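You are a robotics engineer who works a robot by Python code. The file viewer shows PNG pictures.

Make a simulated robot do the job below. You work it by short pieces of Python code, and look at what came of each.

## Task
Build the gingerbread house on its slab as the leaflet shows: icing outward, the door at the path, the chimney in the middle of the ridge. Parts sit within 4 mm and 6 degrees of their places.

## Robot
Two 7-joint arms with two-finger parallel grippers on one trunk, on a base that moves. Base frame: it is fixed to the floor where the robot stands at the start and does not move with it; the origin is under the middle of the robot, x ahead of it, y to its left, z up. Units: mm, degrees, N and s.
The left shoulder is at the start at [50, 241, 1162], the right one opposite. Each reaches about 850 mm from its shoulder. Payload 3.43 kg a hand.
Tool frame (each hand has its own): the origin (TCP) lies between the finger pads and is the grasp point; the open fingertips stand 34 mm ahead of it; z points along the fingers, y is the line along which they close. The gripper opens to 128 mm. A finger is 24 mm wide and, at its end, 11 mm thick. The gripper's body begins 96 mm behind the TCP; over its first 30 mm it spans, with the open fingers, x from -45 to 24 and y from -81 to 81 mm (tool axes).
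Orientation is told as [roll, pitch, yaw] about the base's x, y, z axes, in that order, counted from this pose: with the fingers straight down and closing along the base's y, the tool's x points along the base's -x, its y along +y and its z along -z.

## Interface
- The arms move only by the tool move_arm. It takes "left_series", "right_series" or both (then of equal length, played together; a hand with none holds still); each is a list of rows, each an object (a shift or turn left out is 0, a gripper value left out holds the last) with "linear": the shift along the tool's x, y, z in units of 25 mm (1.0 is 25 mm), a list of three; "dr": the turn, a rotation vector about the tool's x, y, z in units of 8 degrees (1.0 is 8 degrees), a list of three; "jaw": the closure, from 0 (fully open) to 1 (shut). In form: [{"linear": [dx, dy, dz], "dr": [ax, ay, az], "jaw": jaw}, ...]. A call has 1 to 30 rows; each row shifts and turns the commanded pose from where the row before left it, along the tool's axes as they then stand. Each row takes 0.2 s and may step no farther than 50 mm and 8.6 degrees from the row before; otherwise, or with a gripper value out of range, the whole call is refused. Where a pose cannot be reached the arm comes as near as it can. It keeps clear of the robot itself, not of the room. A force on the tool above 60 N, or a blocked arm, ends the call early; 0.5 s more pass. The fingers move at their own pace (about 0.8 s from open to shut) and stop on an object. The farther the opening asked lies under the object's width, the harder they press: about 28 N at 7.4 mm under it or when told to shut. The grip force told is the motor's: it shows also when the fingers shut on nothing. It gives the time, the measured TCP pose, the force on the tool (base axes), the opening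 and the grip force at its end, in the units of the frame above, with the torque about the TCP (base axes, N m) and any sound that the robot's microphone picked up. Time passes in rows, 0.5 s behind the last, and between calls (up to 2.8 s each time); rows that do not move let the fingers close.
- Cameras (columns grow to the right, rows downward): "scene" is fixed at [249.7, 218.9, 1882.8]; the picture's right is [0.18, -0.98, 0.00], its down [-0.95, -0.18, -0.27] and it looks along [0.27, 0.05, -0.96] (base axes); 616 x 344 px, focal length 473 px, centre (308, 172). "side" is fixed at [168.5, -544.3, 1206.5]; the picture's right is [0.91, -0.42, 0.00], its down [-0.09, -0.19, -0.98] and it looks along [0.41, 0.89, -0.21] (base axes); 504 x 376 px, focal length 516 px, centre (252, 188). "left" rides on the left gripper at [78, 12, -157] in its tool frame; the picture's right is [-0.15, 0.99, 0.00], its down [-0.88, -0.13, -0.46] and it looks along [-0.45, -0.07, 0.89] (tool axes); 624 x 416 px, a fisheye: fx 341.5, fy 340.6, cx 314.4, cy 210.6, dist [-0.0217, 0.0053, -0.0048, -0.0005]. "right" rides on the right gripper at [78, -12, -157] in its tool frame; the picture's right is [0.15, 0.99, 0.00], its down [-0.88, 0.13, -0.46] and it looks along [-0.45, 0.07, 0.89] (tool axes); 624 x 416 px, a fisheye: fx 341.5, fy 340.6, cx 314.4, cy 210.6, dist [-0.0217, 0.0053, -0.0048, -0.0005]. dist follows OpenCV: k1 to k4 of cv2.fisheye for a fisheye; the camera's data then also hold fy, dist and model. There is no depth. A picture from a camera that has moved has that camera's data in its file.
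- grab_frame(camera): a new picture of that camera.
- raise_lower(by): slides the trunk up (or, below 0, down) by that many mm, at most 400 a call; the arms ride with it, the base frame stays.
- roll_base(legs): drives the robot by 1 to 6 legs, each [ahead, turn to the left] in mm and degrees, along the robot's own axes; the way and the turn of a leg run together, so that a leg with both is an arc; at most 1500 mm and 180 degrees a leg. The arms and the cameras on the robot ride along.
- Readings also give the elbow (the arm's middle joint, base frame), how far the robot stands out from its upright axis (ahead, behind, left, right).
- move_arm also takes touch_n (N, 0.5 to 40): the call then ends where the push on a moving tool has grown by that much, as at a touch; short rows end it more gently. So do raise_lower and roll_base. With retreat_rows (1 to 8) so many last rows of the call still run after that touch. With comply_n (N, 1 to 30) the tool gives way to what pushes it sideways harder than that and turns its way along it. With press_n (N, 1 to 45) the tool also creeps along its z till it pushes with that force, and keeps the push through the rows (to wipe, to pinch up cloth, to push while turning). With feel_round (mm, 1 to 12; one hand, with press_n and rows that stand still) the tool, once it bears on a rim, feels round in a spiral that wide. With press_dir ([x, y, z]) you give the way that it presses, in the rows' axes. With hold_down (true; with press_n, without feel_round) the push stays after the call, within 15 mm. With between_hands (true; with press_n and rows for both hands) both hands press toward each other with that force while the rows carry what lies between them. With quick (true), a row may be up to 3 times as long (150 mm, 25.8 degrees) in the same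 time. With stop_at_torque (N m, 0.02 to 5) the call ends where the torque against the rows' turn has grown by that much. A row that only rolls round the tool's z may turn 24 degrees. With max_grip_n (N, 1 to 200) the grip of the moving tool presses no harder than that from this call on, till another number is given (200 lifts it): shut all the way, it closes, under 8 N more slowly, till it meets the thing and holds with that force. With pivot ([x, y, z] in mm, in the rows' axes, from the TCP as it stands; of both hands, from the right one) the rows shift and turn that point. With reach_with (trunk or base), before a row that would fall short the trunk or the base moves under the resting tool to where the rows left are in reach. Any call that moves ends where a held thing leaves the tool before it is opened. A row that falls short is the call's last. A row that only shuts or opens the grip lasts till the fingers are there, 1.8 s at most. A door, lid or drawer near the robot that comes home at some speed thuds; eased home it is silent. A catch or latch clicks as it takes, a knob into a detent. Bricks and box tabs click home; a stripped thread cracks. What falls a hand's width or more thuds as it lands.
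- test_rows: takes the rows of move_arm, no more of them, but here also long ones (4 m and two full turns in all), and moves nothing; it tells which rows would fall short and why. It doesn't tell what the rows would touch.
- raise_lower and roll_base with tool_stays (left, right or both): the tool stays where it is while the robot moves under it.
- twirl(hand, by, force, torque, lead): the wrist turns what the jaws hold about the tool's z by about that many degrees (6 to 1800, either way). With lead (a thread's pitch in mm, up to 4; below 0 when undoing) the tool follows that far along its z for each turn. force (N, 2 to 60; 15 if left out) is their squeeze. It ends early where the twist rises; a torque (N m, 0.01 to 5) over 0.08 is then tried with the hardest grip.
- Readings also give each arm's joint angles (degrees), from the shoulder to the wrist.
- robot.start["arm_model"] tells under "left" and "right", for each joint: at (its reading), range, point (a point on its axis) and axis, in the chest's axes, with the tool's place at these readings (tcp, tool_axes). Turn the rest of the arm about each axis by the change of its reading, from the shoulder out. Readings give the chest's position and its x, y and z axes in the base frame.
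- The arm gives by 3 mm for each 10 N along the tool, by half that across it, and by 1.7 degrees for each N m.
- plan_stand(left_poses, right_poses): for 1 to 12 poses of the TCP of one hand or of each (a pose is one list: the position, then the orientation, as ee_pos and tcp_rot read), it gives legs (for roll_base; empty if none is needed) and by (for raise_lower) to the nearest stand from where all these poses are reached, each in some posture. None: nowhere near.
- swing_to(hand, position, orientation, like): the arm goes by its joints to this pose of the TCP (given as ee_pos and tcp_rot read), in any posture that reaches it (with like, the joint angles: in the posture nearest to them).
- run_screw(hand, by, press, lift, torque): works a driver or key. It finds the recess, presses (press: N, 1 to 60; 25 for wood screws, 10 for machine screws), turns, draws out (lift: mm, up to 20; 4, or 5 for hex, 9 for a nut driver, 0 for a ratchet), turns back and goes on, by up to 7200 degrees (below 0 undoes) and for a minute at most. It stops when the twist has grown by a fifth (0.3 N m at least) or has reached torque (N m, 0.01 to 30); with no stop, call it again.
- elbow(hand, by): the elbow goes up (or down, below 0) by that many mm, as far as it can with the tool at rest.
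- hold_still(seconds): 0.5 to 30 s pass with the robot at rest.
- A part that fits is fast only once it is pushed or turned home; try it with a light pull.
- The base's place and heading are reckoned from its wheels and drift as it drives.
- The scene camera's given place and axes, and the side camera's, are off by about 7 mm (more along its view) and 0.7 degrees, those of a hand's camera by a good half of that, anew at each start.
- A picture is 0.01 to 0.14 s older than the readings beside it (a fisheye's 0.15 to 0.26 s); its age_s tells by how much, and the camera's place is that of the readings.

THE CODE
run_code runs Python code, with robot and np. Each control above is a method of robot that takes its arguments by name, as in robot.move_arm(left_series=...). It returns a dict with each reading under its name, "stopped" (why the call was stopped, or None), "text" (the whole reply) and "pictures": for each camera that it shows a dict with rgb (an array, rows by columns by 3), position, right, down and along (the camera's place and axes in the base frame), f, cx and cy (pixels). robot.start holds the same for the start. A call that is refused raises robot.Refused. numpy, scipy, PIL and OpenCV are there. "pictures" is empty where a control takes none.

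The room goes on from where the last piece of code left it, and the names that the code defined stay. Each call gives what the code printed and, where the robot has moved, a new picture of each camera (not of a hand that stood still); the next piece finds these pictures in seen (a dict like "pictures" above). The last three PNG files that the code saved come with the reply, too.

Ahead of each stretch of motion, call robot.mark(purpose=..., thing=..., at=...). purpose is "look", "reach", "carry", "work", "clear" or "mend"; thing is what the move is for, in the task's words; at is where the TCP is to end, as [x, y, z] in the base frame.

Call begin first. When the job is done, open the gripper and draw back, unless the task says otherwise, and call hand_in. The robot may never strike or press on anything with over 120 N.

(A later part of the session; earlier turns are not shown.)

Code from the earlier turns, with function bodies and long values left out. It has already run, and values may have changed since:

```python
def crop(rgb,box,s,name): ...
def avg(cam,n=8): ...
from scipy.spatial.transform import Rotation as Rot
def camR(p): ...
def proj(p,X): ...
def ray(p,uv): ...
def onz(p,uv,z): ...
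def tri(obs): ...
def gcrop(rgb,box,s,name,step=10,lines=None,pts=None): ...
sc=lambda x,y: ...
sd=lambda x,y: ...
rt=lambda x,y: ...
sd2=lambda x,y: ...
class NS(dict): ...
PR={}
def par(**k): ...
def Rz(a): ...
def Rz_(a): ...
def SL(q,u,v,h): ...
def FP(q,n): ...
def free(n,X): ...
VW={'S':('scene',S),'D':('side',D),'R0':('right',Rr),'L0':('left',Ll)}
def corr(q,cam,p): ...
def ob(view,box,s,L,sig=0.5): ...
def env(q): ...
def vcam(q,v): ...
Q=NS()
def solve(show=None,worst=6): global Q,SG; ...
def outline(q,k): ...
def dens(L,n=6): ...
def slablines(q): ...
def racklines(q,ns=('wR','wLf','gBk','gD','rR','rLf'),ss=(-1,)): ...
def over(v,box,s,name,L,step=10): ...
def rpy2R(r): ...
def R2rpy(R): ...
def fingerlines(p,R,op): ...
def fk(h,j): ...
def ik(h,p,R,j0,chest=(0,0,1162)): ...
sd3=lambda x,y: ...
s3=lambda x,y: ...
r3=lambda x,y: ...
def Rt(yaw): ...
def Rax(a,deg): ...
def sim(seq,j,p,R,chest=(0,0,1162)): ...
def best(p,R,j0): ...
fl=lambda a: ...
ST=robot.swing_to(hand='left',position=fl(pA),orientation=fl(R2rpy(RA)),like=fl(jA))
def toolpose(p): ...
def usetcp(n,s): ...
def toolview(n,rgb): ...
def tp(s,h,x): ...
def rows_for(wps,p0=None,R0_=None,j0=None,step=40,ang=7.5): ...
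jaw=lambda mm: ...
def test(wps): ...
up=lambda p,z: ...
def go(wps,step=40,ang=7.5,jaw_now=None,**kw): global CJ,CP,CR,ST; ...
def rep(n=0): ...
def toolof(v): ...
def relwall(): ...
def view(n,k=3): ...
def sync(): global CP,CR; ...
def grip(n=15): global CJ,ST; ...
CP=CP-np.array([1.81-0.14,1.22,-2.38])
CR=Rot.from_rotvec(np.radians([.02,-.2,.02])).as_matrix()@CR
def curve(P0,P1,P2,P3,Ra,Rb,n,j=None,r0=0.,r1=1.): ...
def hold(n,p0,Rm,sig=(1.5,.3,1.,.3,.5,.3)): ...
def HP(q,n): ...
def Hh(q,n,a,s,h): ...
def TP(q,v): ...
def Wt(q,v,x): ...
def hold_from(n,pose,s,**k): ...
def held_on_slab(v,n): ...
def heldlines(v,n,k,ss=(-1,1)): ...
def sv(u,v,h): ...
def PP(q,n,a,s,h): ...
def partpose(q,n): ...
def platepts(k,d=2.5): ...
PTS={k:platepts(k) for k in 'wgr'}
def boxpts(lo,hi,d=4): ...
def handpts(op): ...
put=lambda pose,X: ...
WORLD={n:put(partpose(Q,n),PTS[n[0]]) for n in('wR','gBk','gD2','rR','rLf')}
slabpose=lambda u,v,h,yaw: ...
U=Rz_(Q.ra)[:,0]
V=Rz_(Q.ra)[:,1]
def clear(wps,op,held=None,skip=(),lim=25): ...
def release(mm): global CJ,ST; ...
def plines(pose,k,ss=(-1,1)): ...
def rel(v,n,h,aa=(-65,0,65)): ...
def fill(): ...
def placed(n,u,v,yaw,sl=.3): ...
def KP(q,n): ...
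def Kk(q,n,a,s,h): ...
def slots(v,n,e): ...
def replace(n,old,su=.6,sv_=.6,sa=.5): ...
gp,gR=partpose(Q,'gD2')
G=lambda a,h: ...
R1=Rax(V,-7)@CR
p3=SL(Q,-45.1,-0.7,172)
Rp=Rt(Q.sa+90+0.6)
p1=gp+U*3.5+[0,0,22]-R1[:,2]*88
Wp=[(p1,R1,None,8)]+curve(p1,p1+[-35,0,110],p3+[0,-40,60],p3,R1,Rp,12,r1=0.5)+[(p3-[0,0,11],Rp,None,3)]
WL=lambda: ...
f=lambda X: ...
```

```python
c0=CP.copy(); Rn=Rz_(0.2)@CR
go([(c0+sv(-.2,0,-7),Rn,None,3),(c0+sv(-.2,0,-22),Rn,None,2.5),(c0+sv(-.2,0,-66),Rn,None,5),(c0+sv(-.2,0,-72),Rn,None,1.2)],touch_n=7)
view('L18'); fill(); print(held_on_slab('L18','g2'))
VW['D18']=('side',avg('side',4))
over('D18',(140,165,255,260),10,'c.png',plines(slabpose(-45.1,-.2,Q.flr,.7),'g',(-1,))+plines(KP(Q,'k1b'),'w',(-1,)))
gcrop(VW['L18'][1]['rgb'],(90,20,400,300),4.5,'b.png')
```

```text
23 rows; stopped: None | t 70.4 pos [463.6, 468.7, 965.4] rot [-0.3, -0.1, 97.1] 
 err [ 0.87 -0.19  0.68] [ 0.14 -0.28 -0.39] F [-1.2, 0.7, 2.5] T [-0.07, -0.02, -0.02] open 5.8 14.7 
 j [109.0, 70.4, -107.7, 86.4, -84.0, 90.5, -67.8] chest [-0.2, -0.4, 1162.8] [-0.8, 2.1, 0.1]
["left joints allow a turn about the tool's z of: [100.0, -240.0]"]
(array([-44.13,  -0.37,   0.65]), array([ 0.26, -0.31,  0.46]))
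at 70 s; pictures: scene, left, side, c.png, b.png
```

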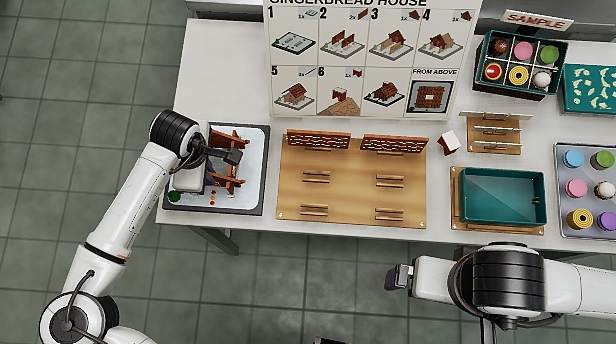

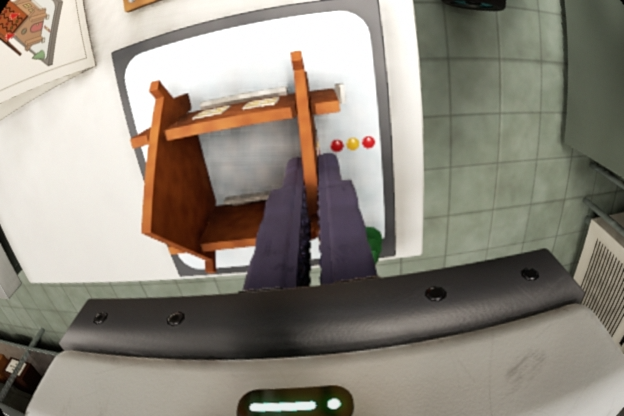

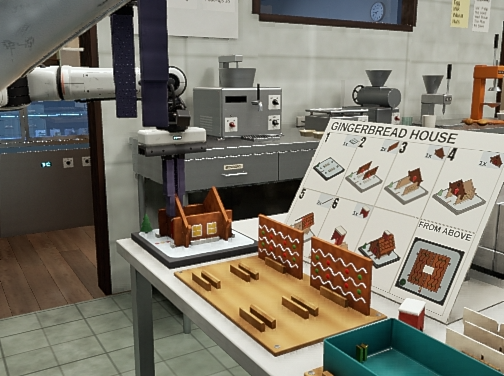

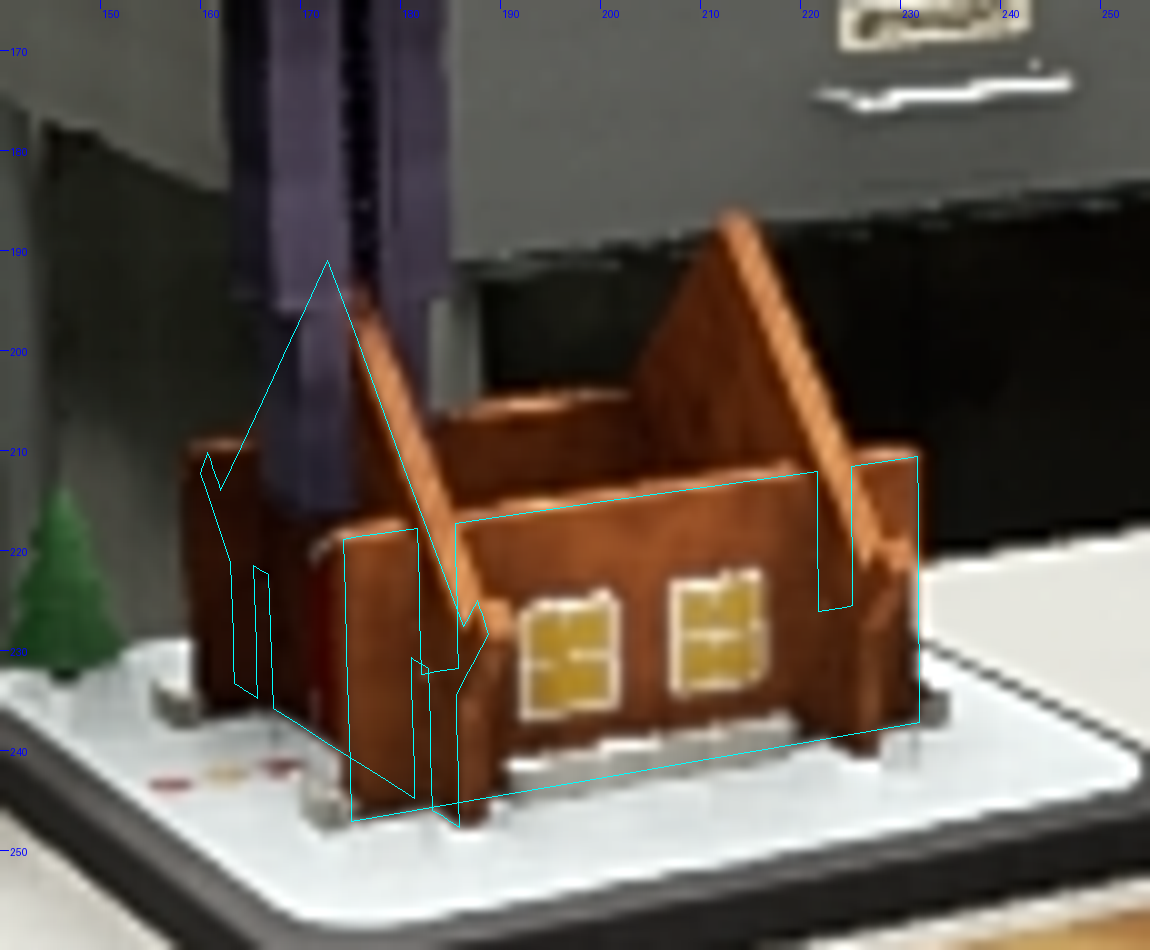

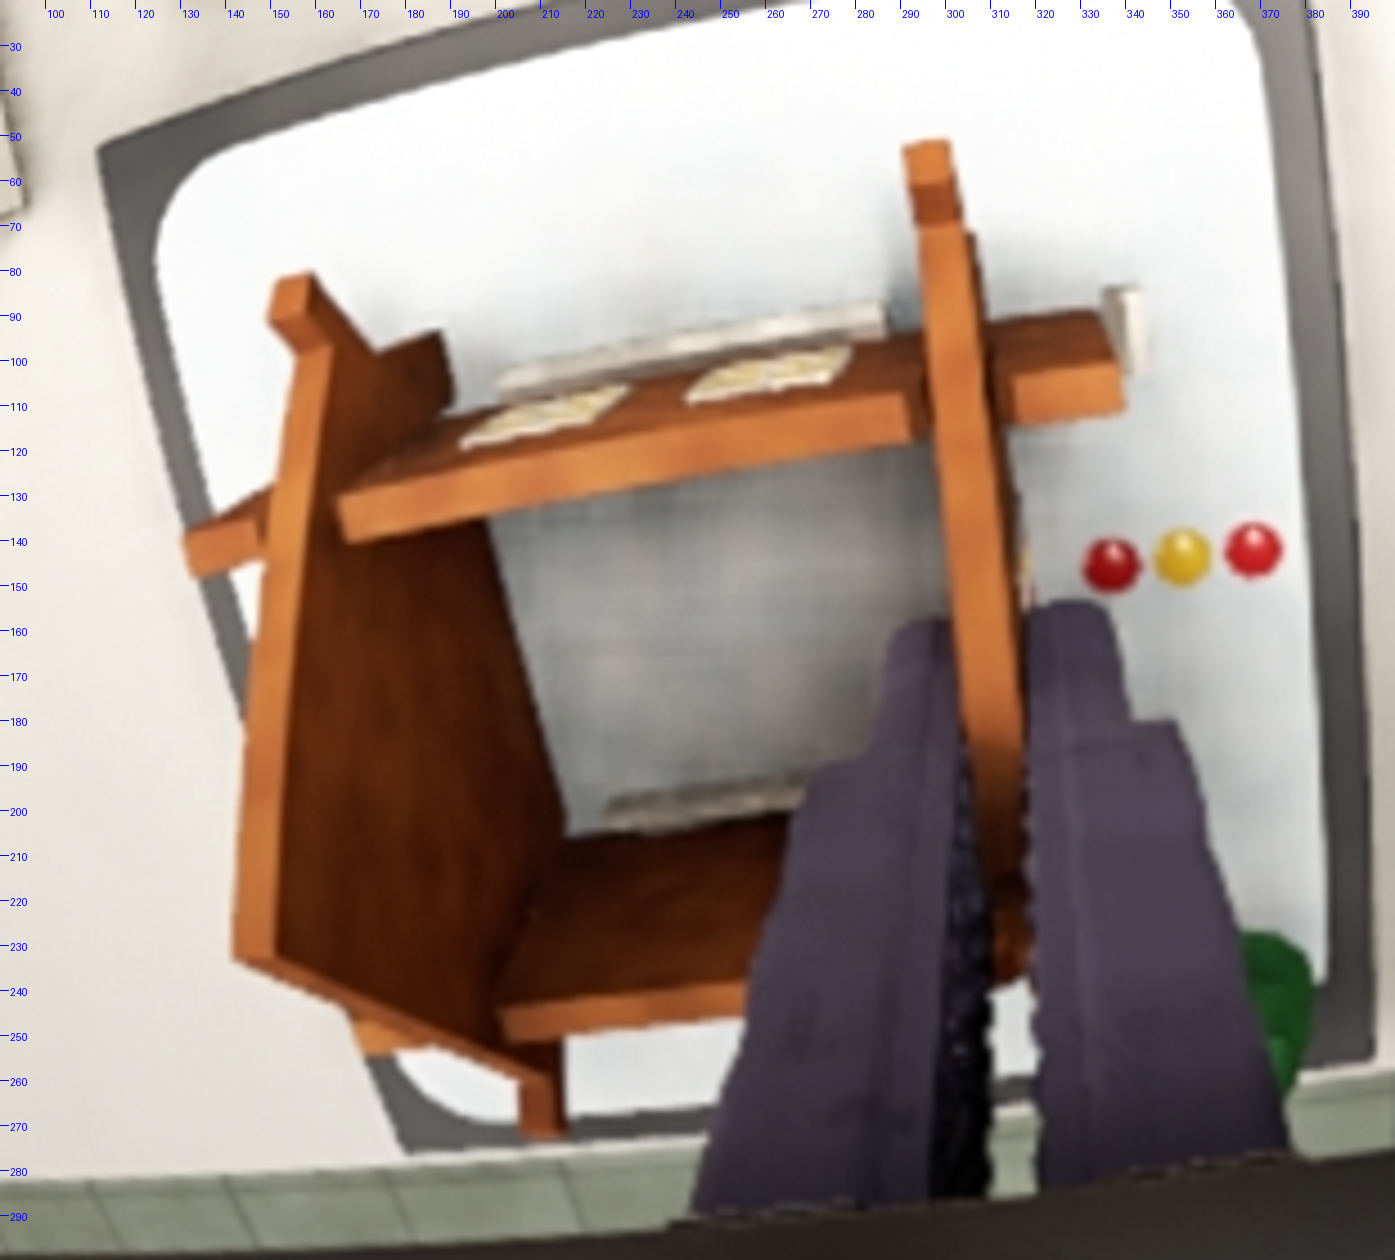

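```python
ob('L18',(90,20),4.5,[("K('k3',0,-1,gH)",232,960),("K('k3',0,1,gH)",275,954),("K('k3',gna,1,gnh)",333,346),("K('k3',gna,-1,gnh)",295,356),("K('k3',-gna,-1,gnh)",517,1081),("K('k3',-gna,1,gnh)",551,1077),("K('k3',gB,1,0)",441,328),("K('k3',gea,1,geh)",313,270),("B(d2,0,.5)",1111,565),("B(d1,0,.5)",1182,557),("B(d0,0,.5)",1254,549),("B(sh,-sv,-ice)",95,148),("B(sh,sv,-ice)",406,1156),("B(-sh,sv,-ice)",1378,1058)])
solve(['g2','L18','k3','flr','gn','gH'],2)
hp,he=held_on_slab('L18','g2'); print(hp,he)
placed('k4',hp[0],hp[1],he[2],1.); PR['k4_u']=(hp[0],.6); PR['k4_v']=(hp[1],.6); PR['k4_a']=(he[2],.4); fill()
WORLD['front']=put(KP(Q,'k4'),PTS['g'])
pg=PP(Q,'rR',0,0,88); Rg=Rt(Q.ra+90)
p1=CP+[0,0,64]; p3=pg+[0,0,52]
Wp=[(p1,CR,None,17)]+curve(p1,p1+sv(0,-20,30),p3+[-15,40,40],p3,CR,Rg,12,jaw(28))+[(pg+[0,0,36],Rg,None,8),(pg+[0,0,8],Rg,None,14),(pg,Rg,None,3)]
clear(Wp,26,lim=50)
print(robot.test_rows(left_series=rows_for(Wp,ang=8.5))['text'])
def roofpose(side,u=0.,gap=0.5,off=0.):
    n=np.array([0,side,1.])/2**.5; s=np.array([0,-side,1.])/2**.5
    o=np.array([u,-0.5+side*Q.gna,Q.flr+Q.gnh])+n*(Q.t/2+off)+s*gap
    return SL(Q,*o),Rz_(Q.sa-90*side)@Rax([0,1,0],np.degrees(np.arctan2(Q.gna,Q.gH-Q.gnh)))
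def toolfor(pose,hp,hR): R=pose[1]@hR.T; return pose[0]-R@hp,R
a,b=partpose(Q,'rR'); pp,Rp=toolfor(roofpose(1),Rg.T@(a-pg),Rg.T@b)
sim([('up',p1,CR),('pre',p3,Rg),('pick',pg,Rg),('lift',pg+[-30,0,130],Rg),('hover',pp+[0,0,70],Rp),('place',pp,Rp),('back',pp-45*Rp[:,2],Rp)],ST['left_joint angles'],CP,CR)
```

```text
rms {'S': 0.25, 'D': 0.31, 'R0': 0.38, 'L0': 0.29, 'L1': 0.33, 'T': 0.48, 'L2': 0.27, 'L4': 0.43, 'L6': 0.44, 'L8': 0.49, 'L9': 0.26, 'L10': 0.24, 'L11': 0.31, 'L13': 0.35, 'L14': 0.28, 'L15': 0.35, 'L17': 0.25, 'L18': 0.23}
   L8 B(rl,-ry+rg,rh) [ 0.99 -1.67]
   L8 B(-rl,-ry+rg,rh) [ 0.6  -1.79]
gH=104.90±0.31; gna=62.01±0.14; gnh=42.53±0.30; flr=1.42±0.41; k3_u=44.86±0.31; k3_v=-0.89±0.22; k3_a=180.44±0.15; k3_l=0.20±0.21; k3_z=-0.00±0.10; k3_p=0.01±0.05; g2_h0=-0.81±0.32; g2_h1=-0.03±0.25; g2_h2=0.54±0.83; g2_h3=0.01±0.29; g2_h4=-0.19±0.47; g2_h5=-0.01±0.22; L18_e0=-0.26±0.43; L18_e1=0.15±0.41; L18_e2=0.35±0.40; L18_e3=-0.03±0.08; L18_e4=0.06±0.08; L18_e5=-0.00±0.07
[-44.71  -0.33   1.  ] [ 0.21 -0.24  0.44]
rows 23 clearances {'wall1': (23.8, np.float64(0.1)), 'wall2': (24.9, np.float64(0.1)), 'front': (8.9, np.float64(0.1)), 'rLf': (47.0, np.float64(10.0)), 'rR': (9.6, np.float64(16.0)), 'railrR': (39.8, np.float64(16.0))}
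every row is in reach
up           [ 115.   69. -105.   83.  -82.   99.  -68.] err 0.0 0.0 elbow [ 171.  523. 1213.] wrist [ 463.  469. 1265.] 482
pre          [ 102.    4. -101.   37.  -75.   93.  -51.] err 0.0 0.0 elbow [ 355.  243. 1222.] wrist [ 618.   98. 1244.] 591
pick         [  97.    5. -103.   41.  -76.   88.  -49.] err 0.0 0.0 elbow [ 358.  251. 1198.] wrist [ 618.   98. 1192.] 586
lift         [110.   8. -99.  45. -72. 100. -46.] err 0.0 0.0 elbow [ 342.  263. 1265.] wrist [ 588.   99. 1322.] 579
hover        [ 118.   44. -123.   82. -104.  108. -146.] err 0.0 0.0 elbow [ 261.  446. 1263.] wrist [ 527.  312. 1223.] 486
place        [ 111.   44. -125.   83. -106.  102. -140.] err 0.0 0.0 elbow [ 271.  446. 1236.] wrist [ 527.  312. 1153.] 482
back         [ 114.   41. -123.   83. -103.  106. -139.] err 0.0 0.0 elbow [ 279.  432. 1250.] wrist [ 531.  280. 1185.] 483
at 70 s; pictures: scene, side
```

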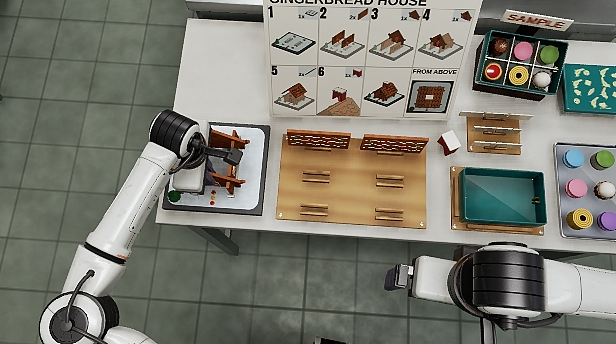

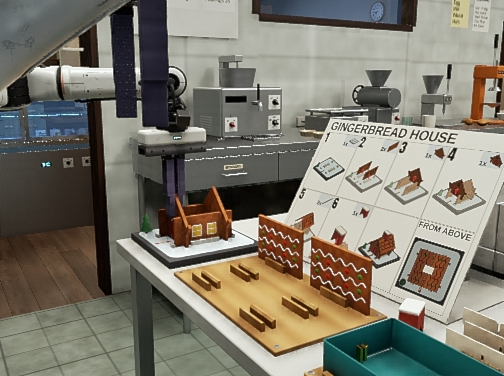

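```python
robot.mark(purpose='clear',thing='door gable',at=fl(p1))
release(28)
robot.mark(purpose='reach',thing='first roof plate',at=fl(pg))
go(Wp,ang=8.5)
view('L19'); fill(); rel('L19','rR',Q.rW)
over('L19',(130,0,450,290),4.2,'a.png',racklines(Q,('rR','rLf'),(-1,1)),50)
VW['D19']=('side',avg('side',4)); VW['S19']=('scene',avg('scene',4))
over('D19',(140,165,255,260),10,'c.png',plines(KP(Q,'k4'),'g',(-1,))+plines(KP(Q,'k3'),'g',(1,)))
over('S19',(158,115,278,222),10,'b.png',plines(KP(Q,'k4'),'g',(-1,))+plines(KP(Q,'k3'),'g',(1,)))
```

```text
1 rows; stopped: None | t 71.1 pos [462.3, 469.6, 964.0] rot [-0.1, -0.1, 97.5] 
 err [-0.43  0.71 -0.72] [ 0.11 -0.09  0.01] F [0.6, -1.0, 0.3] T [0.01, -0.01, 0.02] open 27.9 0.0 
 j [108.7, 70.3, -107.7, 86.1, -83.8, 90.4, -67.6] chest [0.3, -0.3, 1162.6] [-0.8, 2.1, 0.1]
["left joints allow a turn about the tool's z of: [100.0, -240.0]"]
23 rows; stopped: None | t 76.0 pos [618.4, 97.3, 955.8] rot [-0.1, -0.2, 96.6] 
 err [ 0.76 -1.24  0.08] [ 0.21 -0.08 -0.07] F [0.7, -1.1, -0.2] T [0.01, -0.01, 0.0] open 27.9 0.1 
 j [97.4, 5.3, -102.3, 40.5, -76.6, 88.1, -49.1] chest [-0.1, -1.3, 1161.2] [-0.8, 2.1, 0.1]
["left joints allow a turn about the tool's z of: [120.0, -220.0]"]
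part in tool [array([63.69,  0.47,  3.47]), array([-1.3 ,  0.64,  3.7 ]), array([-66.3 ,   0.81,   3.93])]
at 76 s; pictures: scene, left, side, a.png, c.png, b.png
```

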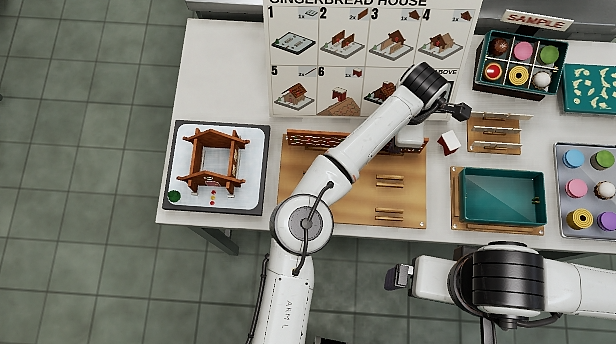

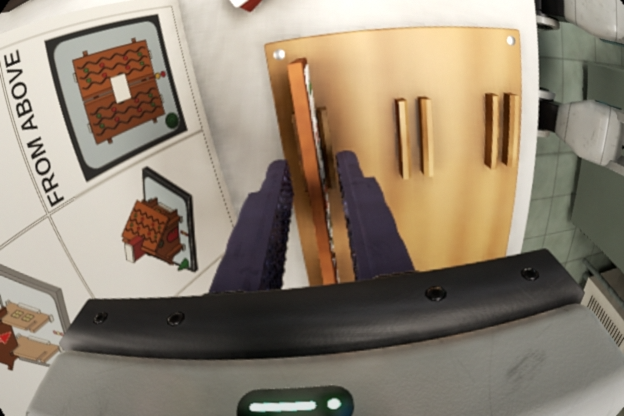

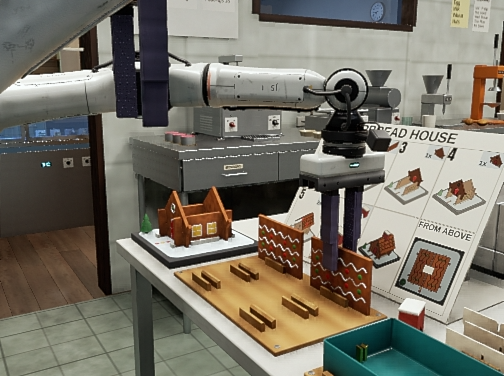

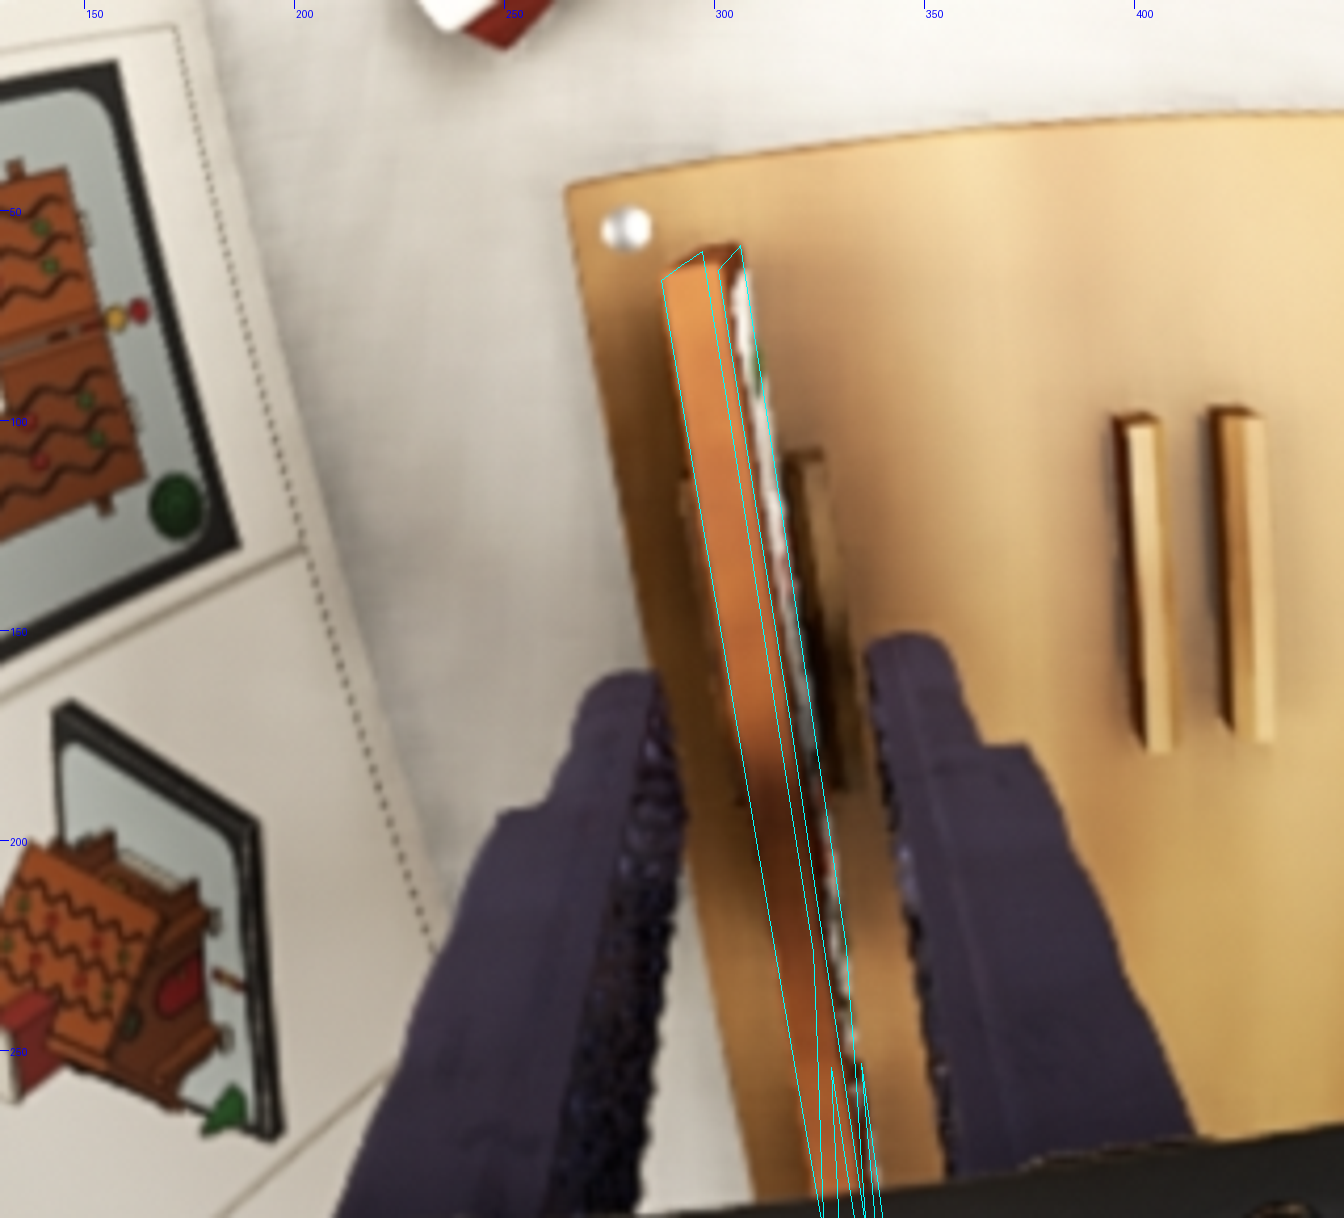

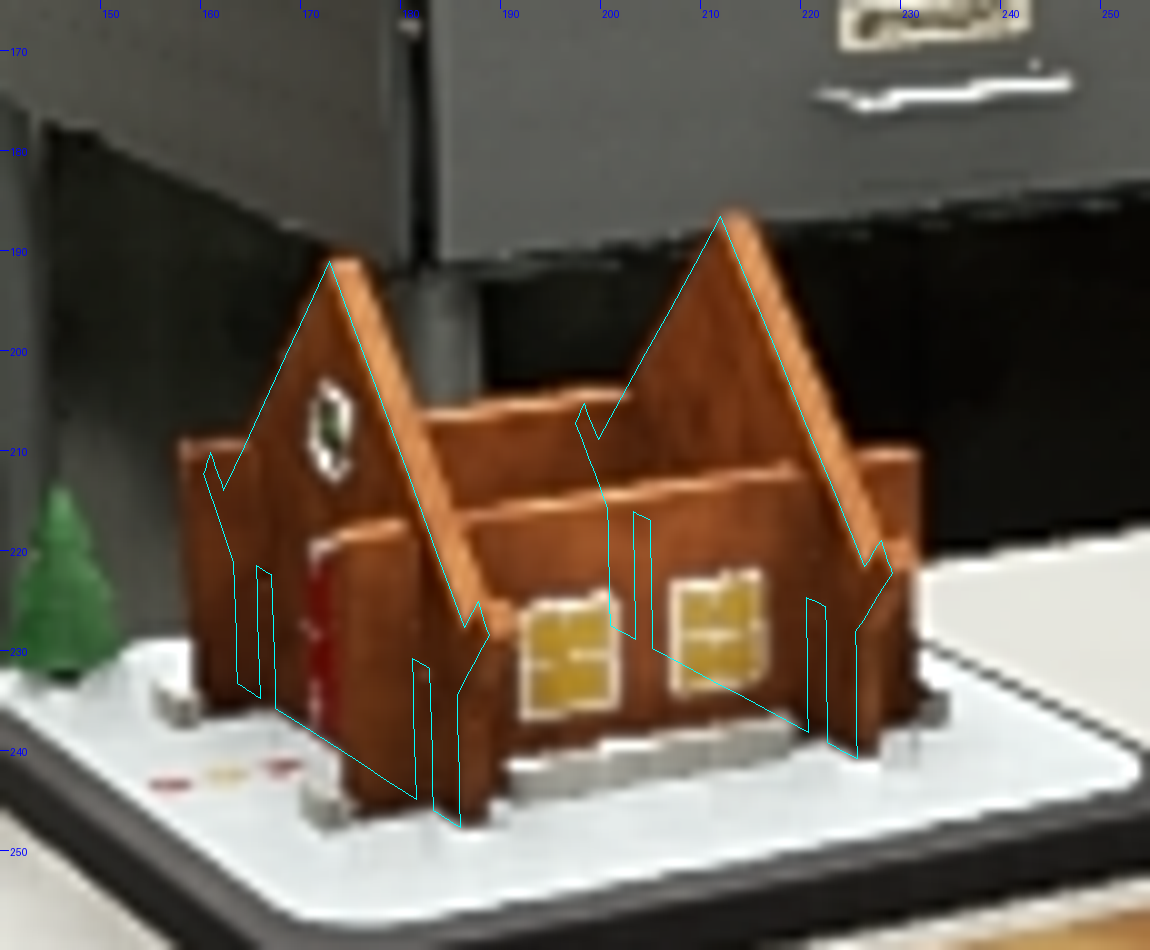

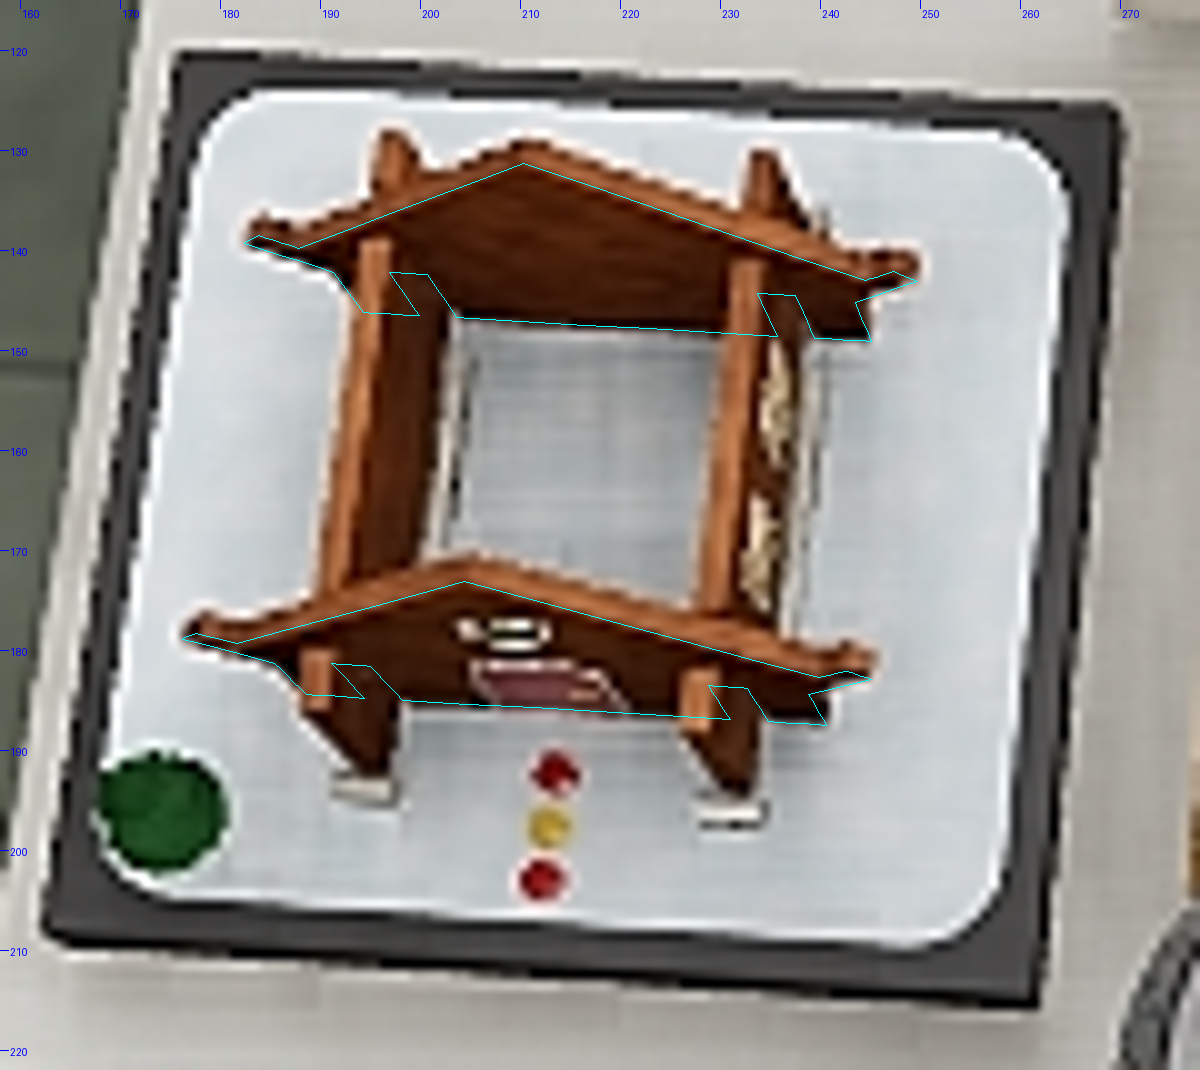

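```python
crop(np.ascontiguousarray(np.rot90(VW['L19'][1]['rgb'][0:290,20:220],-1)),(0,0,290,200),5,'a.png')
ob('L19',(130,0),4.2,[("P('rR',-rL,1,rW)",663,272),("P('rR',-rL,-1,rW)",719,262),("F('sFR')",626,229)])
grip(15); view('L20'); hold_from('r1',partpose(Q,'rR'),ST); fill()
pp,Rp=toolfor(roofpose(1,u=0.8),*HP(Q,'r1'))
p1=CP+[0,0,26]; p3=pp+[0,0,30]
Wp=[(p1,CR,None,13)]+curve(p1,p1+[-70,-10,190],p3+[0,-50,110],p3,CR,Rp,18,r0=.05,r1=.9)+[(pp+[0,0,14],Rp,None,4)]
clear(Wp,5,('r1','r'),skip=('rR',),lim=60)
print(robot.test_rows(left_series=rows_for(Wp,ang=8.5))['text'])
j=ST['left_joint angles']
for w in Wp[1::2]:
    j,e=ik('left',w[0],w[1],j); print(j.round(0),round(e,1),(fk('left',j)[2][5]+[0,0,1162]).round(0))
```

```text
1 rows; stopped: None | t 77.7 pos [618.1, 97.9, 956.3] rot [-0.1, -0.2, 96.6] 
 err [ 0.46 -0.64  0.58] [ 0.21 -0.08 -0.07] F [0.3, 0.4, -0.2] T [0.0, 0.02, 0.02] open 5.7 25.5 
 j [97.5, 5.2, -102.3, 40.5, -76.6, 88.2, -49.1] chest [-0.1, -1.3, 1161.2] [-0.8, 2.1, 0.1]
["left joints allow a turn about the tool's z of: [120.0, -220.0]"]
held [-0.38  0.   88.58] [-0. -1. -0. -1.  0. -0.  0.  0. -1.]
rows 24 clearances {'rLf': (16.3, np.float64(3.2)), 'chim': (49.5, np.float64(1.0)), 'railrR': (1.6, np.float64(0.2)), 'back': (10.2, np.float64(20.0)), 'front': (9.9, np.float64(20.0)), 'wall2': (12.1, np.float64(20.0)), 'tree': (16.3, np.float64(20.0)), 'wall1': (58.4, np.float64(20.0)), 'slab': (58.1, np.float64(20.0))}
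every row is in reach
[ 103.    7. -101.   44.  -75.   93.  -48.] 0.0 [ 607.   99. 1247.]
[ 107.    5. -101.   40.  -74.  104.  -61.] 0.0 [ 605.  100. 1292.]
[ 110.    7. -102.   40.  -74.  112.  -75.] 0.0 [ 601.  116. 1319.]
[ 114.   11. -109.   46.  -72.  115.  -88.] 0.0 [ 594.  142. 1329.]
[ 118.   17. -116.   53.  -73.  115. -102.] 0.0 [ 585.  175. 1324.]
[ 120.   24. -120.   62.  -78.  114. -114.] 0.0 [ 573.  211. 1306.]
[ 121.   31. -124.   71.  -85.  111. -126.] 0.0 [ 557.  245. 1277.]
[ 122.   36. -128.   79.  -93.  107. -136.] 0.0 [ 539.  275. 1240.]
[ 121.   41. -132.   84.  -99.  102. -142.] 0.0 [ 527.  300. 1201.]
[ 118.   42. -133.   84. -101.   99. -140.] 0.0 [ 526.  311. 1167.]
at 78 s; pictures: scene, left, side, a.png
```

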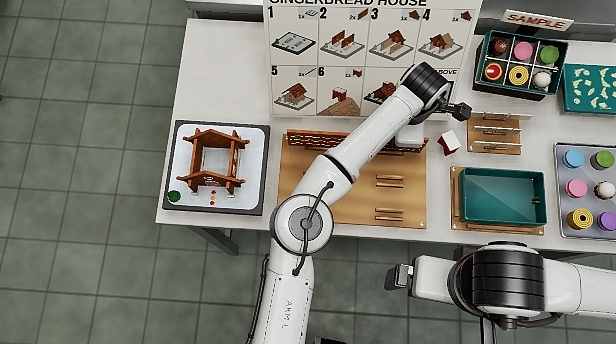

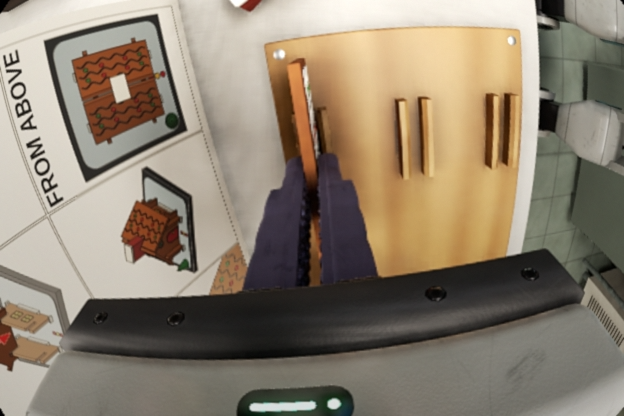

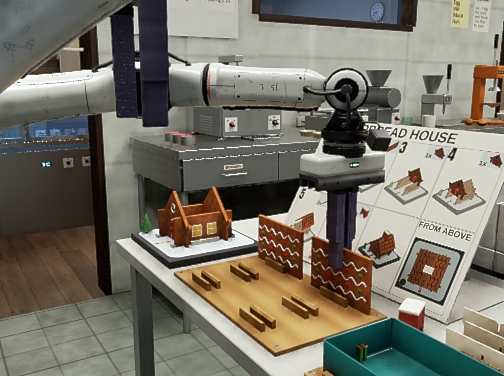

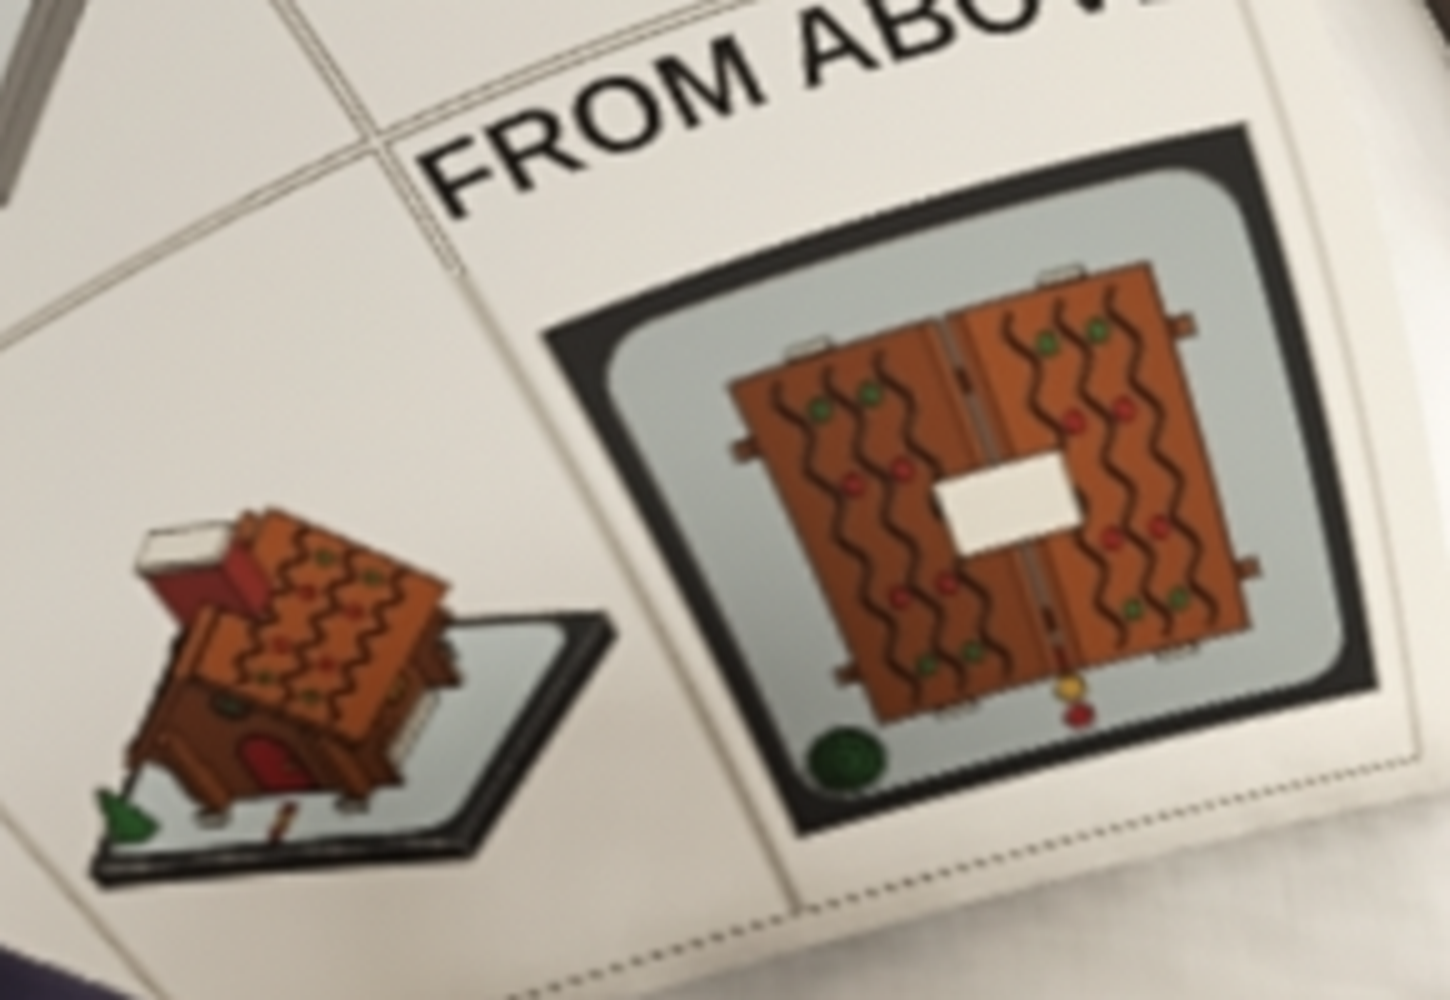

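```python
def bez(P0,P1,P2,P3,t): return (1-t)**3*P0+3*t*(1-t)**2*P1+3*t*t*(1-t)*P2+t**3*P3
def yawtilt(P,Ra,Rb,yaw,n,y=(0,1),tl=(0,1),j=None):
    rv=Rot.from_matrix(Rz_(-yaw)@Rb@Ra.T).as_rotvec(); c=lambda t,r:np.clip((t-r[0])/(r[1]-r[0]),0,1)
    return [(bez(*P,t),Rz_(yaw*c(t,y))@Rot.from_rotvec(rv*c(t,tl)).as_matrix()@Ra,j,49) for t in np.arange(1,n+1)/n]
def joints(Wp,k=2):
    j=ST['left_joint angles']
    for i,w in enumerate(Wp):
        j,e=ik('left',w[0],w[1],j); pts=fk('left',j)[2]+[0,0,1162]
        if i%k==0 or i==len(Wp)-1: print(j.round(0),round(e,1),pts[3].round(0),pts[5].round(0))
Wp=[(p1,CR,None,13)]+yawtilt((p1,p1+[-130,-25,130],p3+[0,-70,100],p3),CR,Rp,-90,18,(.08,.8),(.4,.92))+[(pp+[0,0,14],Rp,None,4)]
clear(Wp,5,('r1','r'),skip=('rR',),lim=60)
clear(Wp[:-3],5,('r1','r'),skip=('rR',),lim=60)
print(robot.test_rows(left_series=rows_for(Wp,ang=8.5))['text']); joints(Wp)
```

```text
rows 24 clearances {'rLf': (28.0, np.float64(1.4)), 'chim': (49.5, np.float64(1.0)), 'railrR': (1.6, np.float64(0.2)), 'railgBk': (51.2, np.float64(2.4)), 'back': (2.5, np.float64(16.0)), 'wall1': (54.2, np.float64(15.2)), 'front': (2.6, np.float64(16.0)), 'wall2': (12.1, np.float64(20.0)), 'tree': (16.3, np.float64(20.0)), 'slab': (58.1, np.float64(20.0))}
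rows 18 clearances {'rLf': (28.0, np.float64(1.4)), 'chim': (49.5, np.float64(1.0)), 'railrR': (1.6, np.float64(0.2)), 'railgBk': (51.2, np.float64(2.4)), 'back': (2.5, np.float64(16.0)), 'wall1': (54.2, np.float64(15.2)), 'front': (2.6, np.float64(16.0)), 'wall2': (42.9, np.float64(17.0))}
every row is in reach
[ 100.    5. -102.   39.  -76.   91.  -50.] 0.0 [ 357.  248. 1209.] [ 618.   98. 1218.]
[ 105.   13. -100.   57.  -74.   93.  -44.] 0.0 [ 347.  292. 1238.] [ 580.  103. 1256.]
[108.  21. -98.  68. -74.  95. -54.] 0.0 [ 333.  332. 1253.] [ 551.  128. 1286.]
[111.  29. -96.  75. -73.  98. -68.] 0.0 [ 314.  372. 1259.] [ 531.  170. 1306.]
[112.  34. -96.  76. -74. 104. -86.] 0.0 [ 300.  397. 1259.] [ 530.  213. 1318.]
[ 113.   35.  -99.   72.  -77.  112. -107.] 0.0 [ 297.  401. 1261.] [ 544.  238. 1315.]
[ 114.   37. -104.   74.  -85.  115. -125.] 0.0 [ 289.  413. 1261.] [ 543.  257. 1297.]
[ 115.   42. -110.   81.  -96.  113. -139.] 0.0 [ 274.  434. 1258.] [ 527.  272. 1265.]
[ 114.   44. -116.   84. -105.  111. -142.] 0.0 [ 270.  443. 1249.] [ 525.  286. 1220.]
[ 111.   46. -119.   84. -109.  107. -143.] 0.0 [ 266.  452. 1235.] [ 526.  311. 1183.]
[ 109.   46. -119.   84. -109.  106. -142.] 0.0 [ 268.  452. 1229.] [ 526.  311. 1167.]
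at 78 s; pictures: scene, side
```

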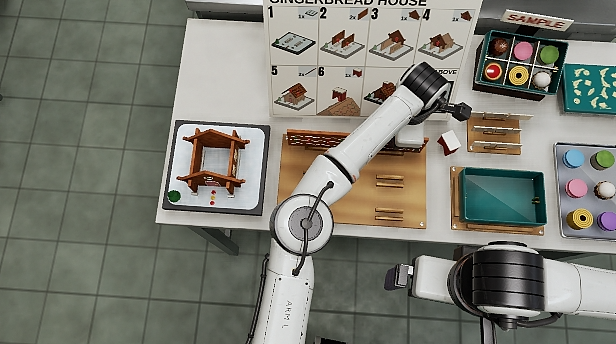

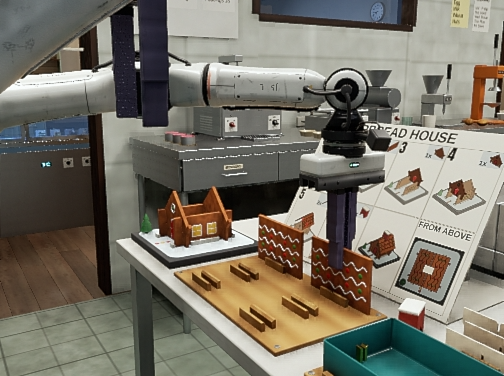

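```python
p3=pp+sv(0,8,28)
Wp=[(p1,CR,None,13)]+yawtilt((p1,p1+[-170,-30,125],p3+sv(-20,35,115),p3),CR,Rp,-90,19,(.08,.7),(.4,.9))+[(pp+[0,0,14],Rp,None,4)]
clear(Wp,5,('r1','r'),skip=('rR',),lim=60)
clear(Wp[:-2],5,('r1','r'),skip=('rR',),lim=60)
print(robot.test_rows(left_series=rows_for(Wp,ang=8.5))['text']); joints(Wp)
```

```text
rows 31 clearances {'rLf': (27.9, np.float64(1.3)), 'chim': (49.5, np.float64(1.0)), 'railrR': (1.6, np.float64(0.2)), 'railgBk': (45.6, np.float64(2.4)), 'back': (10.2, np.float64(21.0)), 'front': (9.9, np.float64(21.0)), 'wall2': (12.1, np.float64(21.0)), 'tree': (16.3, np.float64(21.0)), 'wall1': (58.4, np.float64(21.0)), 'slab': (58.1, np.float64(21.0))}
rows 25 clearances {'rLf': (27.9, np.float64(1.3)), 'chim': (49.5, np.float64(1.0)), 'railrR': (1.6, np.float64(0.2)), 'railgBk': (45.6, np.float64(2.4)), 'back': (15.7, np.float64(15.2)), 'front': (15.5, np.float64(15.2)), 'wall2': (40.9, np.float64(19.0)), 'tree': (41.3, np.float64(19.0))}
Traceback (most recent call last):
  File "code50", line 6, in <module>
    print(robot.test_rows(left_series=rows_for(Wp,ang=8.5))['text']); joints(Wp)
          ~~~~~~~~~~~~~~~^^^^^^^^^^^^^^^^^^^^^^^^^^^^^^^^^^
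Refused: the rows must be a list of 1 to 30 entries
at 78 s; pictures: none, as the robot has not moved
```

```python
for c2,yy,tt in [((-20,30,125),(.06,.8),(.22,.82)),((-20,20,120),(.06,.78),(.15,.78))]:
    Wp=[(p1,CR,None,13)]+yawtilt((p1,p1+[-170,-30,140],p3+sv(*c2),p3),CR,Rp,-90,20,yy,tt)+[(pp+[0,0,14],Rp,None,4.2)]
    clear(Wp[:-2],5,('r1','r'),skip=('rR',),lim=60); print(len(rows_for(Wp,ang=8.5)))
    print(robot.test_rows(left_series=rows_for(Wp,ang=8.5))['text']); joints(Wp)
```

```text
rows 21 clearances {'rLf': (28.0, np.float64(1.3)), 'chim': (49.5, np.float64(1.0)), 'railrR': (1.6, np.float64(0.2)), 'railgBk': (47.6, np.float64(2.4)), 'back': (32.7, np.float64(15.4)), 'front': (29.6, np.float64(15.8)), 'wall2': (41.0, np.float64(20.0)), 'tree': (42.0, np.float64(20.0))}
26
every row is in reach
[ 100.    5. -102.   39.  -76.   91.  -50.] 0.0 [ 357.  248. 1209.] [ 618.   98. 1218.]
[ 105.   14. -100.   60.  -74.   92.  -44.] 0.0 [ 345.  299. 1239.] [ 572.  103. 1256.]
[109.  23. -98.  72. -73.  95. -51.] 0.0 [ 329.  343. 1255.] [ 538.  130. 1287.]
[111.  27. -97.  73. -71. 103. -66.] 0.0 [ 317.  364. 1261.] [ 537.  164. 1309.]
[112.  30. -98.  71. -71. 113. -83.] 0.0 [ 309.  378. 1265.] [ 543.  198. 1319.]
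[ 118.   32. -109.   71.  -71.  115. -102.] 0.0 [ 294.  388. 1286.] [ 547.  228. 1317.]
[ 122.   34. -118.   73.  -76.  115. -120.] 0.0 [ 281.  400. 1295.] [ 544.  255. 1304.]
[ 123.   38. -123.   79.  -87.  113. -133.] 0.0 [ 268.  419. 1293.] [ 532.  276. 1279.]
[ 125.   43. -128.   87.  -98.  108. -142.] 0.0 [ 254.  439. 1288.] [ 511.  290. 1243.]
[ 122.   44. -130.   85. -101.  104. -144.] 0.0 [ 255.  445. 1275.] [ 518.  314. 1214.]
[ 118.   43. -131.   83. -102.  101. -142.] 0.0 [ 264.  443. 1261.] [ 525.  318. 1181.]
[ 116.   43. -131.   84. -102.  100. -140.] 0.0 [ 270.  440. 1256.] [ 526.  311. 1167.]
rows 21 clearances {'rLf': (28.0, np.float64(1.3)), 'chim': (49.5, np.float64(1.0)), 'railrR': (1.6, np.float64(0.2)), 'railgBk': (47.5, np.float64(2.4)), 'back': (32.4, np.float64(15.6)), 'front': (30.5, np.float64(15.8)), 'wall2': (39.6, np.float64(20.0)), 'tree': (41.4, np.float64(20.0))}
26
every row is in reach
[ 100.    5. -102.   39.  -76.   91.  -50.] 0.0 [ 357.  248. 1209.] [ 618.   98. 1218.]
[ 105.   14. -100.   60.  -74.   92.  -44.] 0.0 [ 346.  299. 1239.] [ 573.  102. 1256.]
[108.  20. -98.  67. -72.  98. -54.] 0.0 [ 334.  329. 1253.] [ 553.  126. 1286.]
[110.  23. -98.  67. -70. 108. -69.] 0.0 [ 326.  345. 1259.] [ 555.  154. 1305.]
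[ 112.   26. -101.   67.  -70.  115.  -86.] 0.0 [ 317.  359. 1268.] [ 557.  184. 1313.]
[ 120.   28. -115.   68.  -68.  115. -105.] 0.0 [ 300.  369. 1295.] [ 556.  212. 1309.]
[ 123.   31. -121.   73.  -76.  115. -121.] 0.0 [ 287.  387. 1301.] [ 548.  238. 1295.]
[ 124.   36. -126.   80.  -87.  112. -133.] 0.0 [ 272.  409. 1300.] [ 531.  260. 1269.]
[ 126.   41. -131.   87.  -97.  107. -141.] 0.0 [ 257.  431. 1294.] [ 512.  282. 1237.]
[ 123.   43. -133.   85. -100.  103. -143.] 0.0 [ 256.  441. 1281.] [ 518.  311. 1213.]
[ 119.   43. -133.   83. -101.   99. -142.] 0.0 [ 264.  440. 1267.] [ 525.  318. 1181.]
[ 118.   42. -133.   84. -101.   98. -140.] 0.0 [ 270.  436. 1262.] [ 526.  311. 1167.]
at 78 s; pictures: scene, side
```

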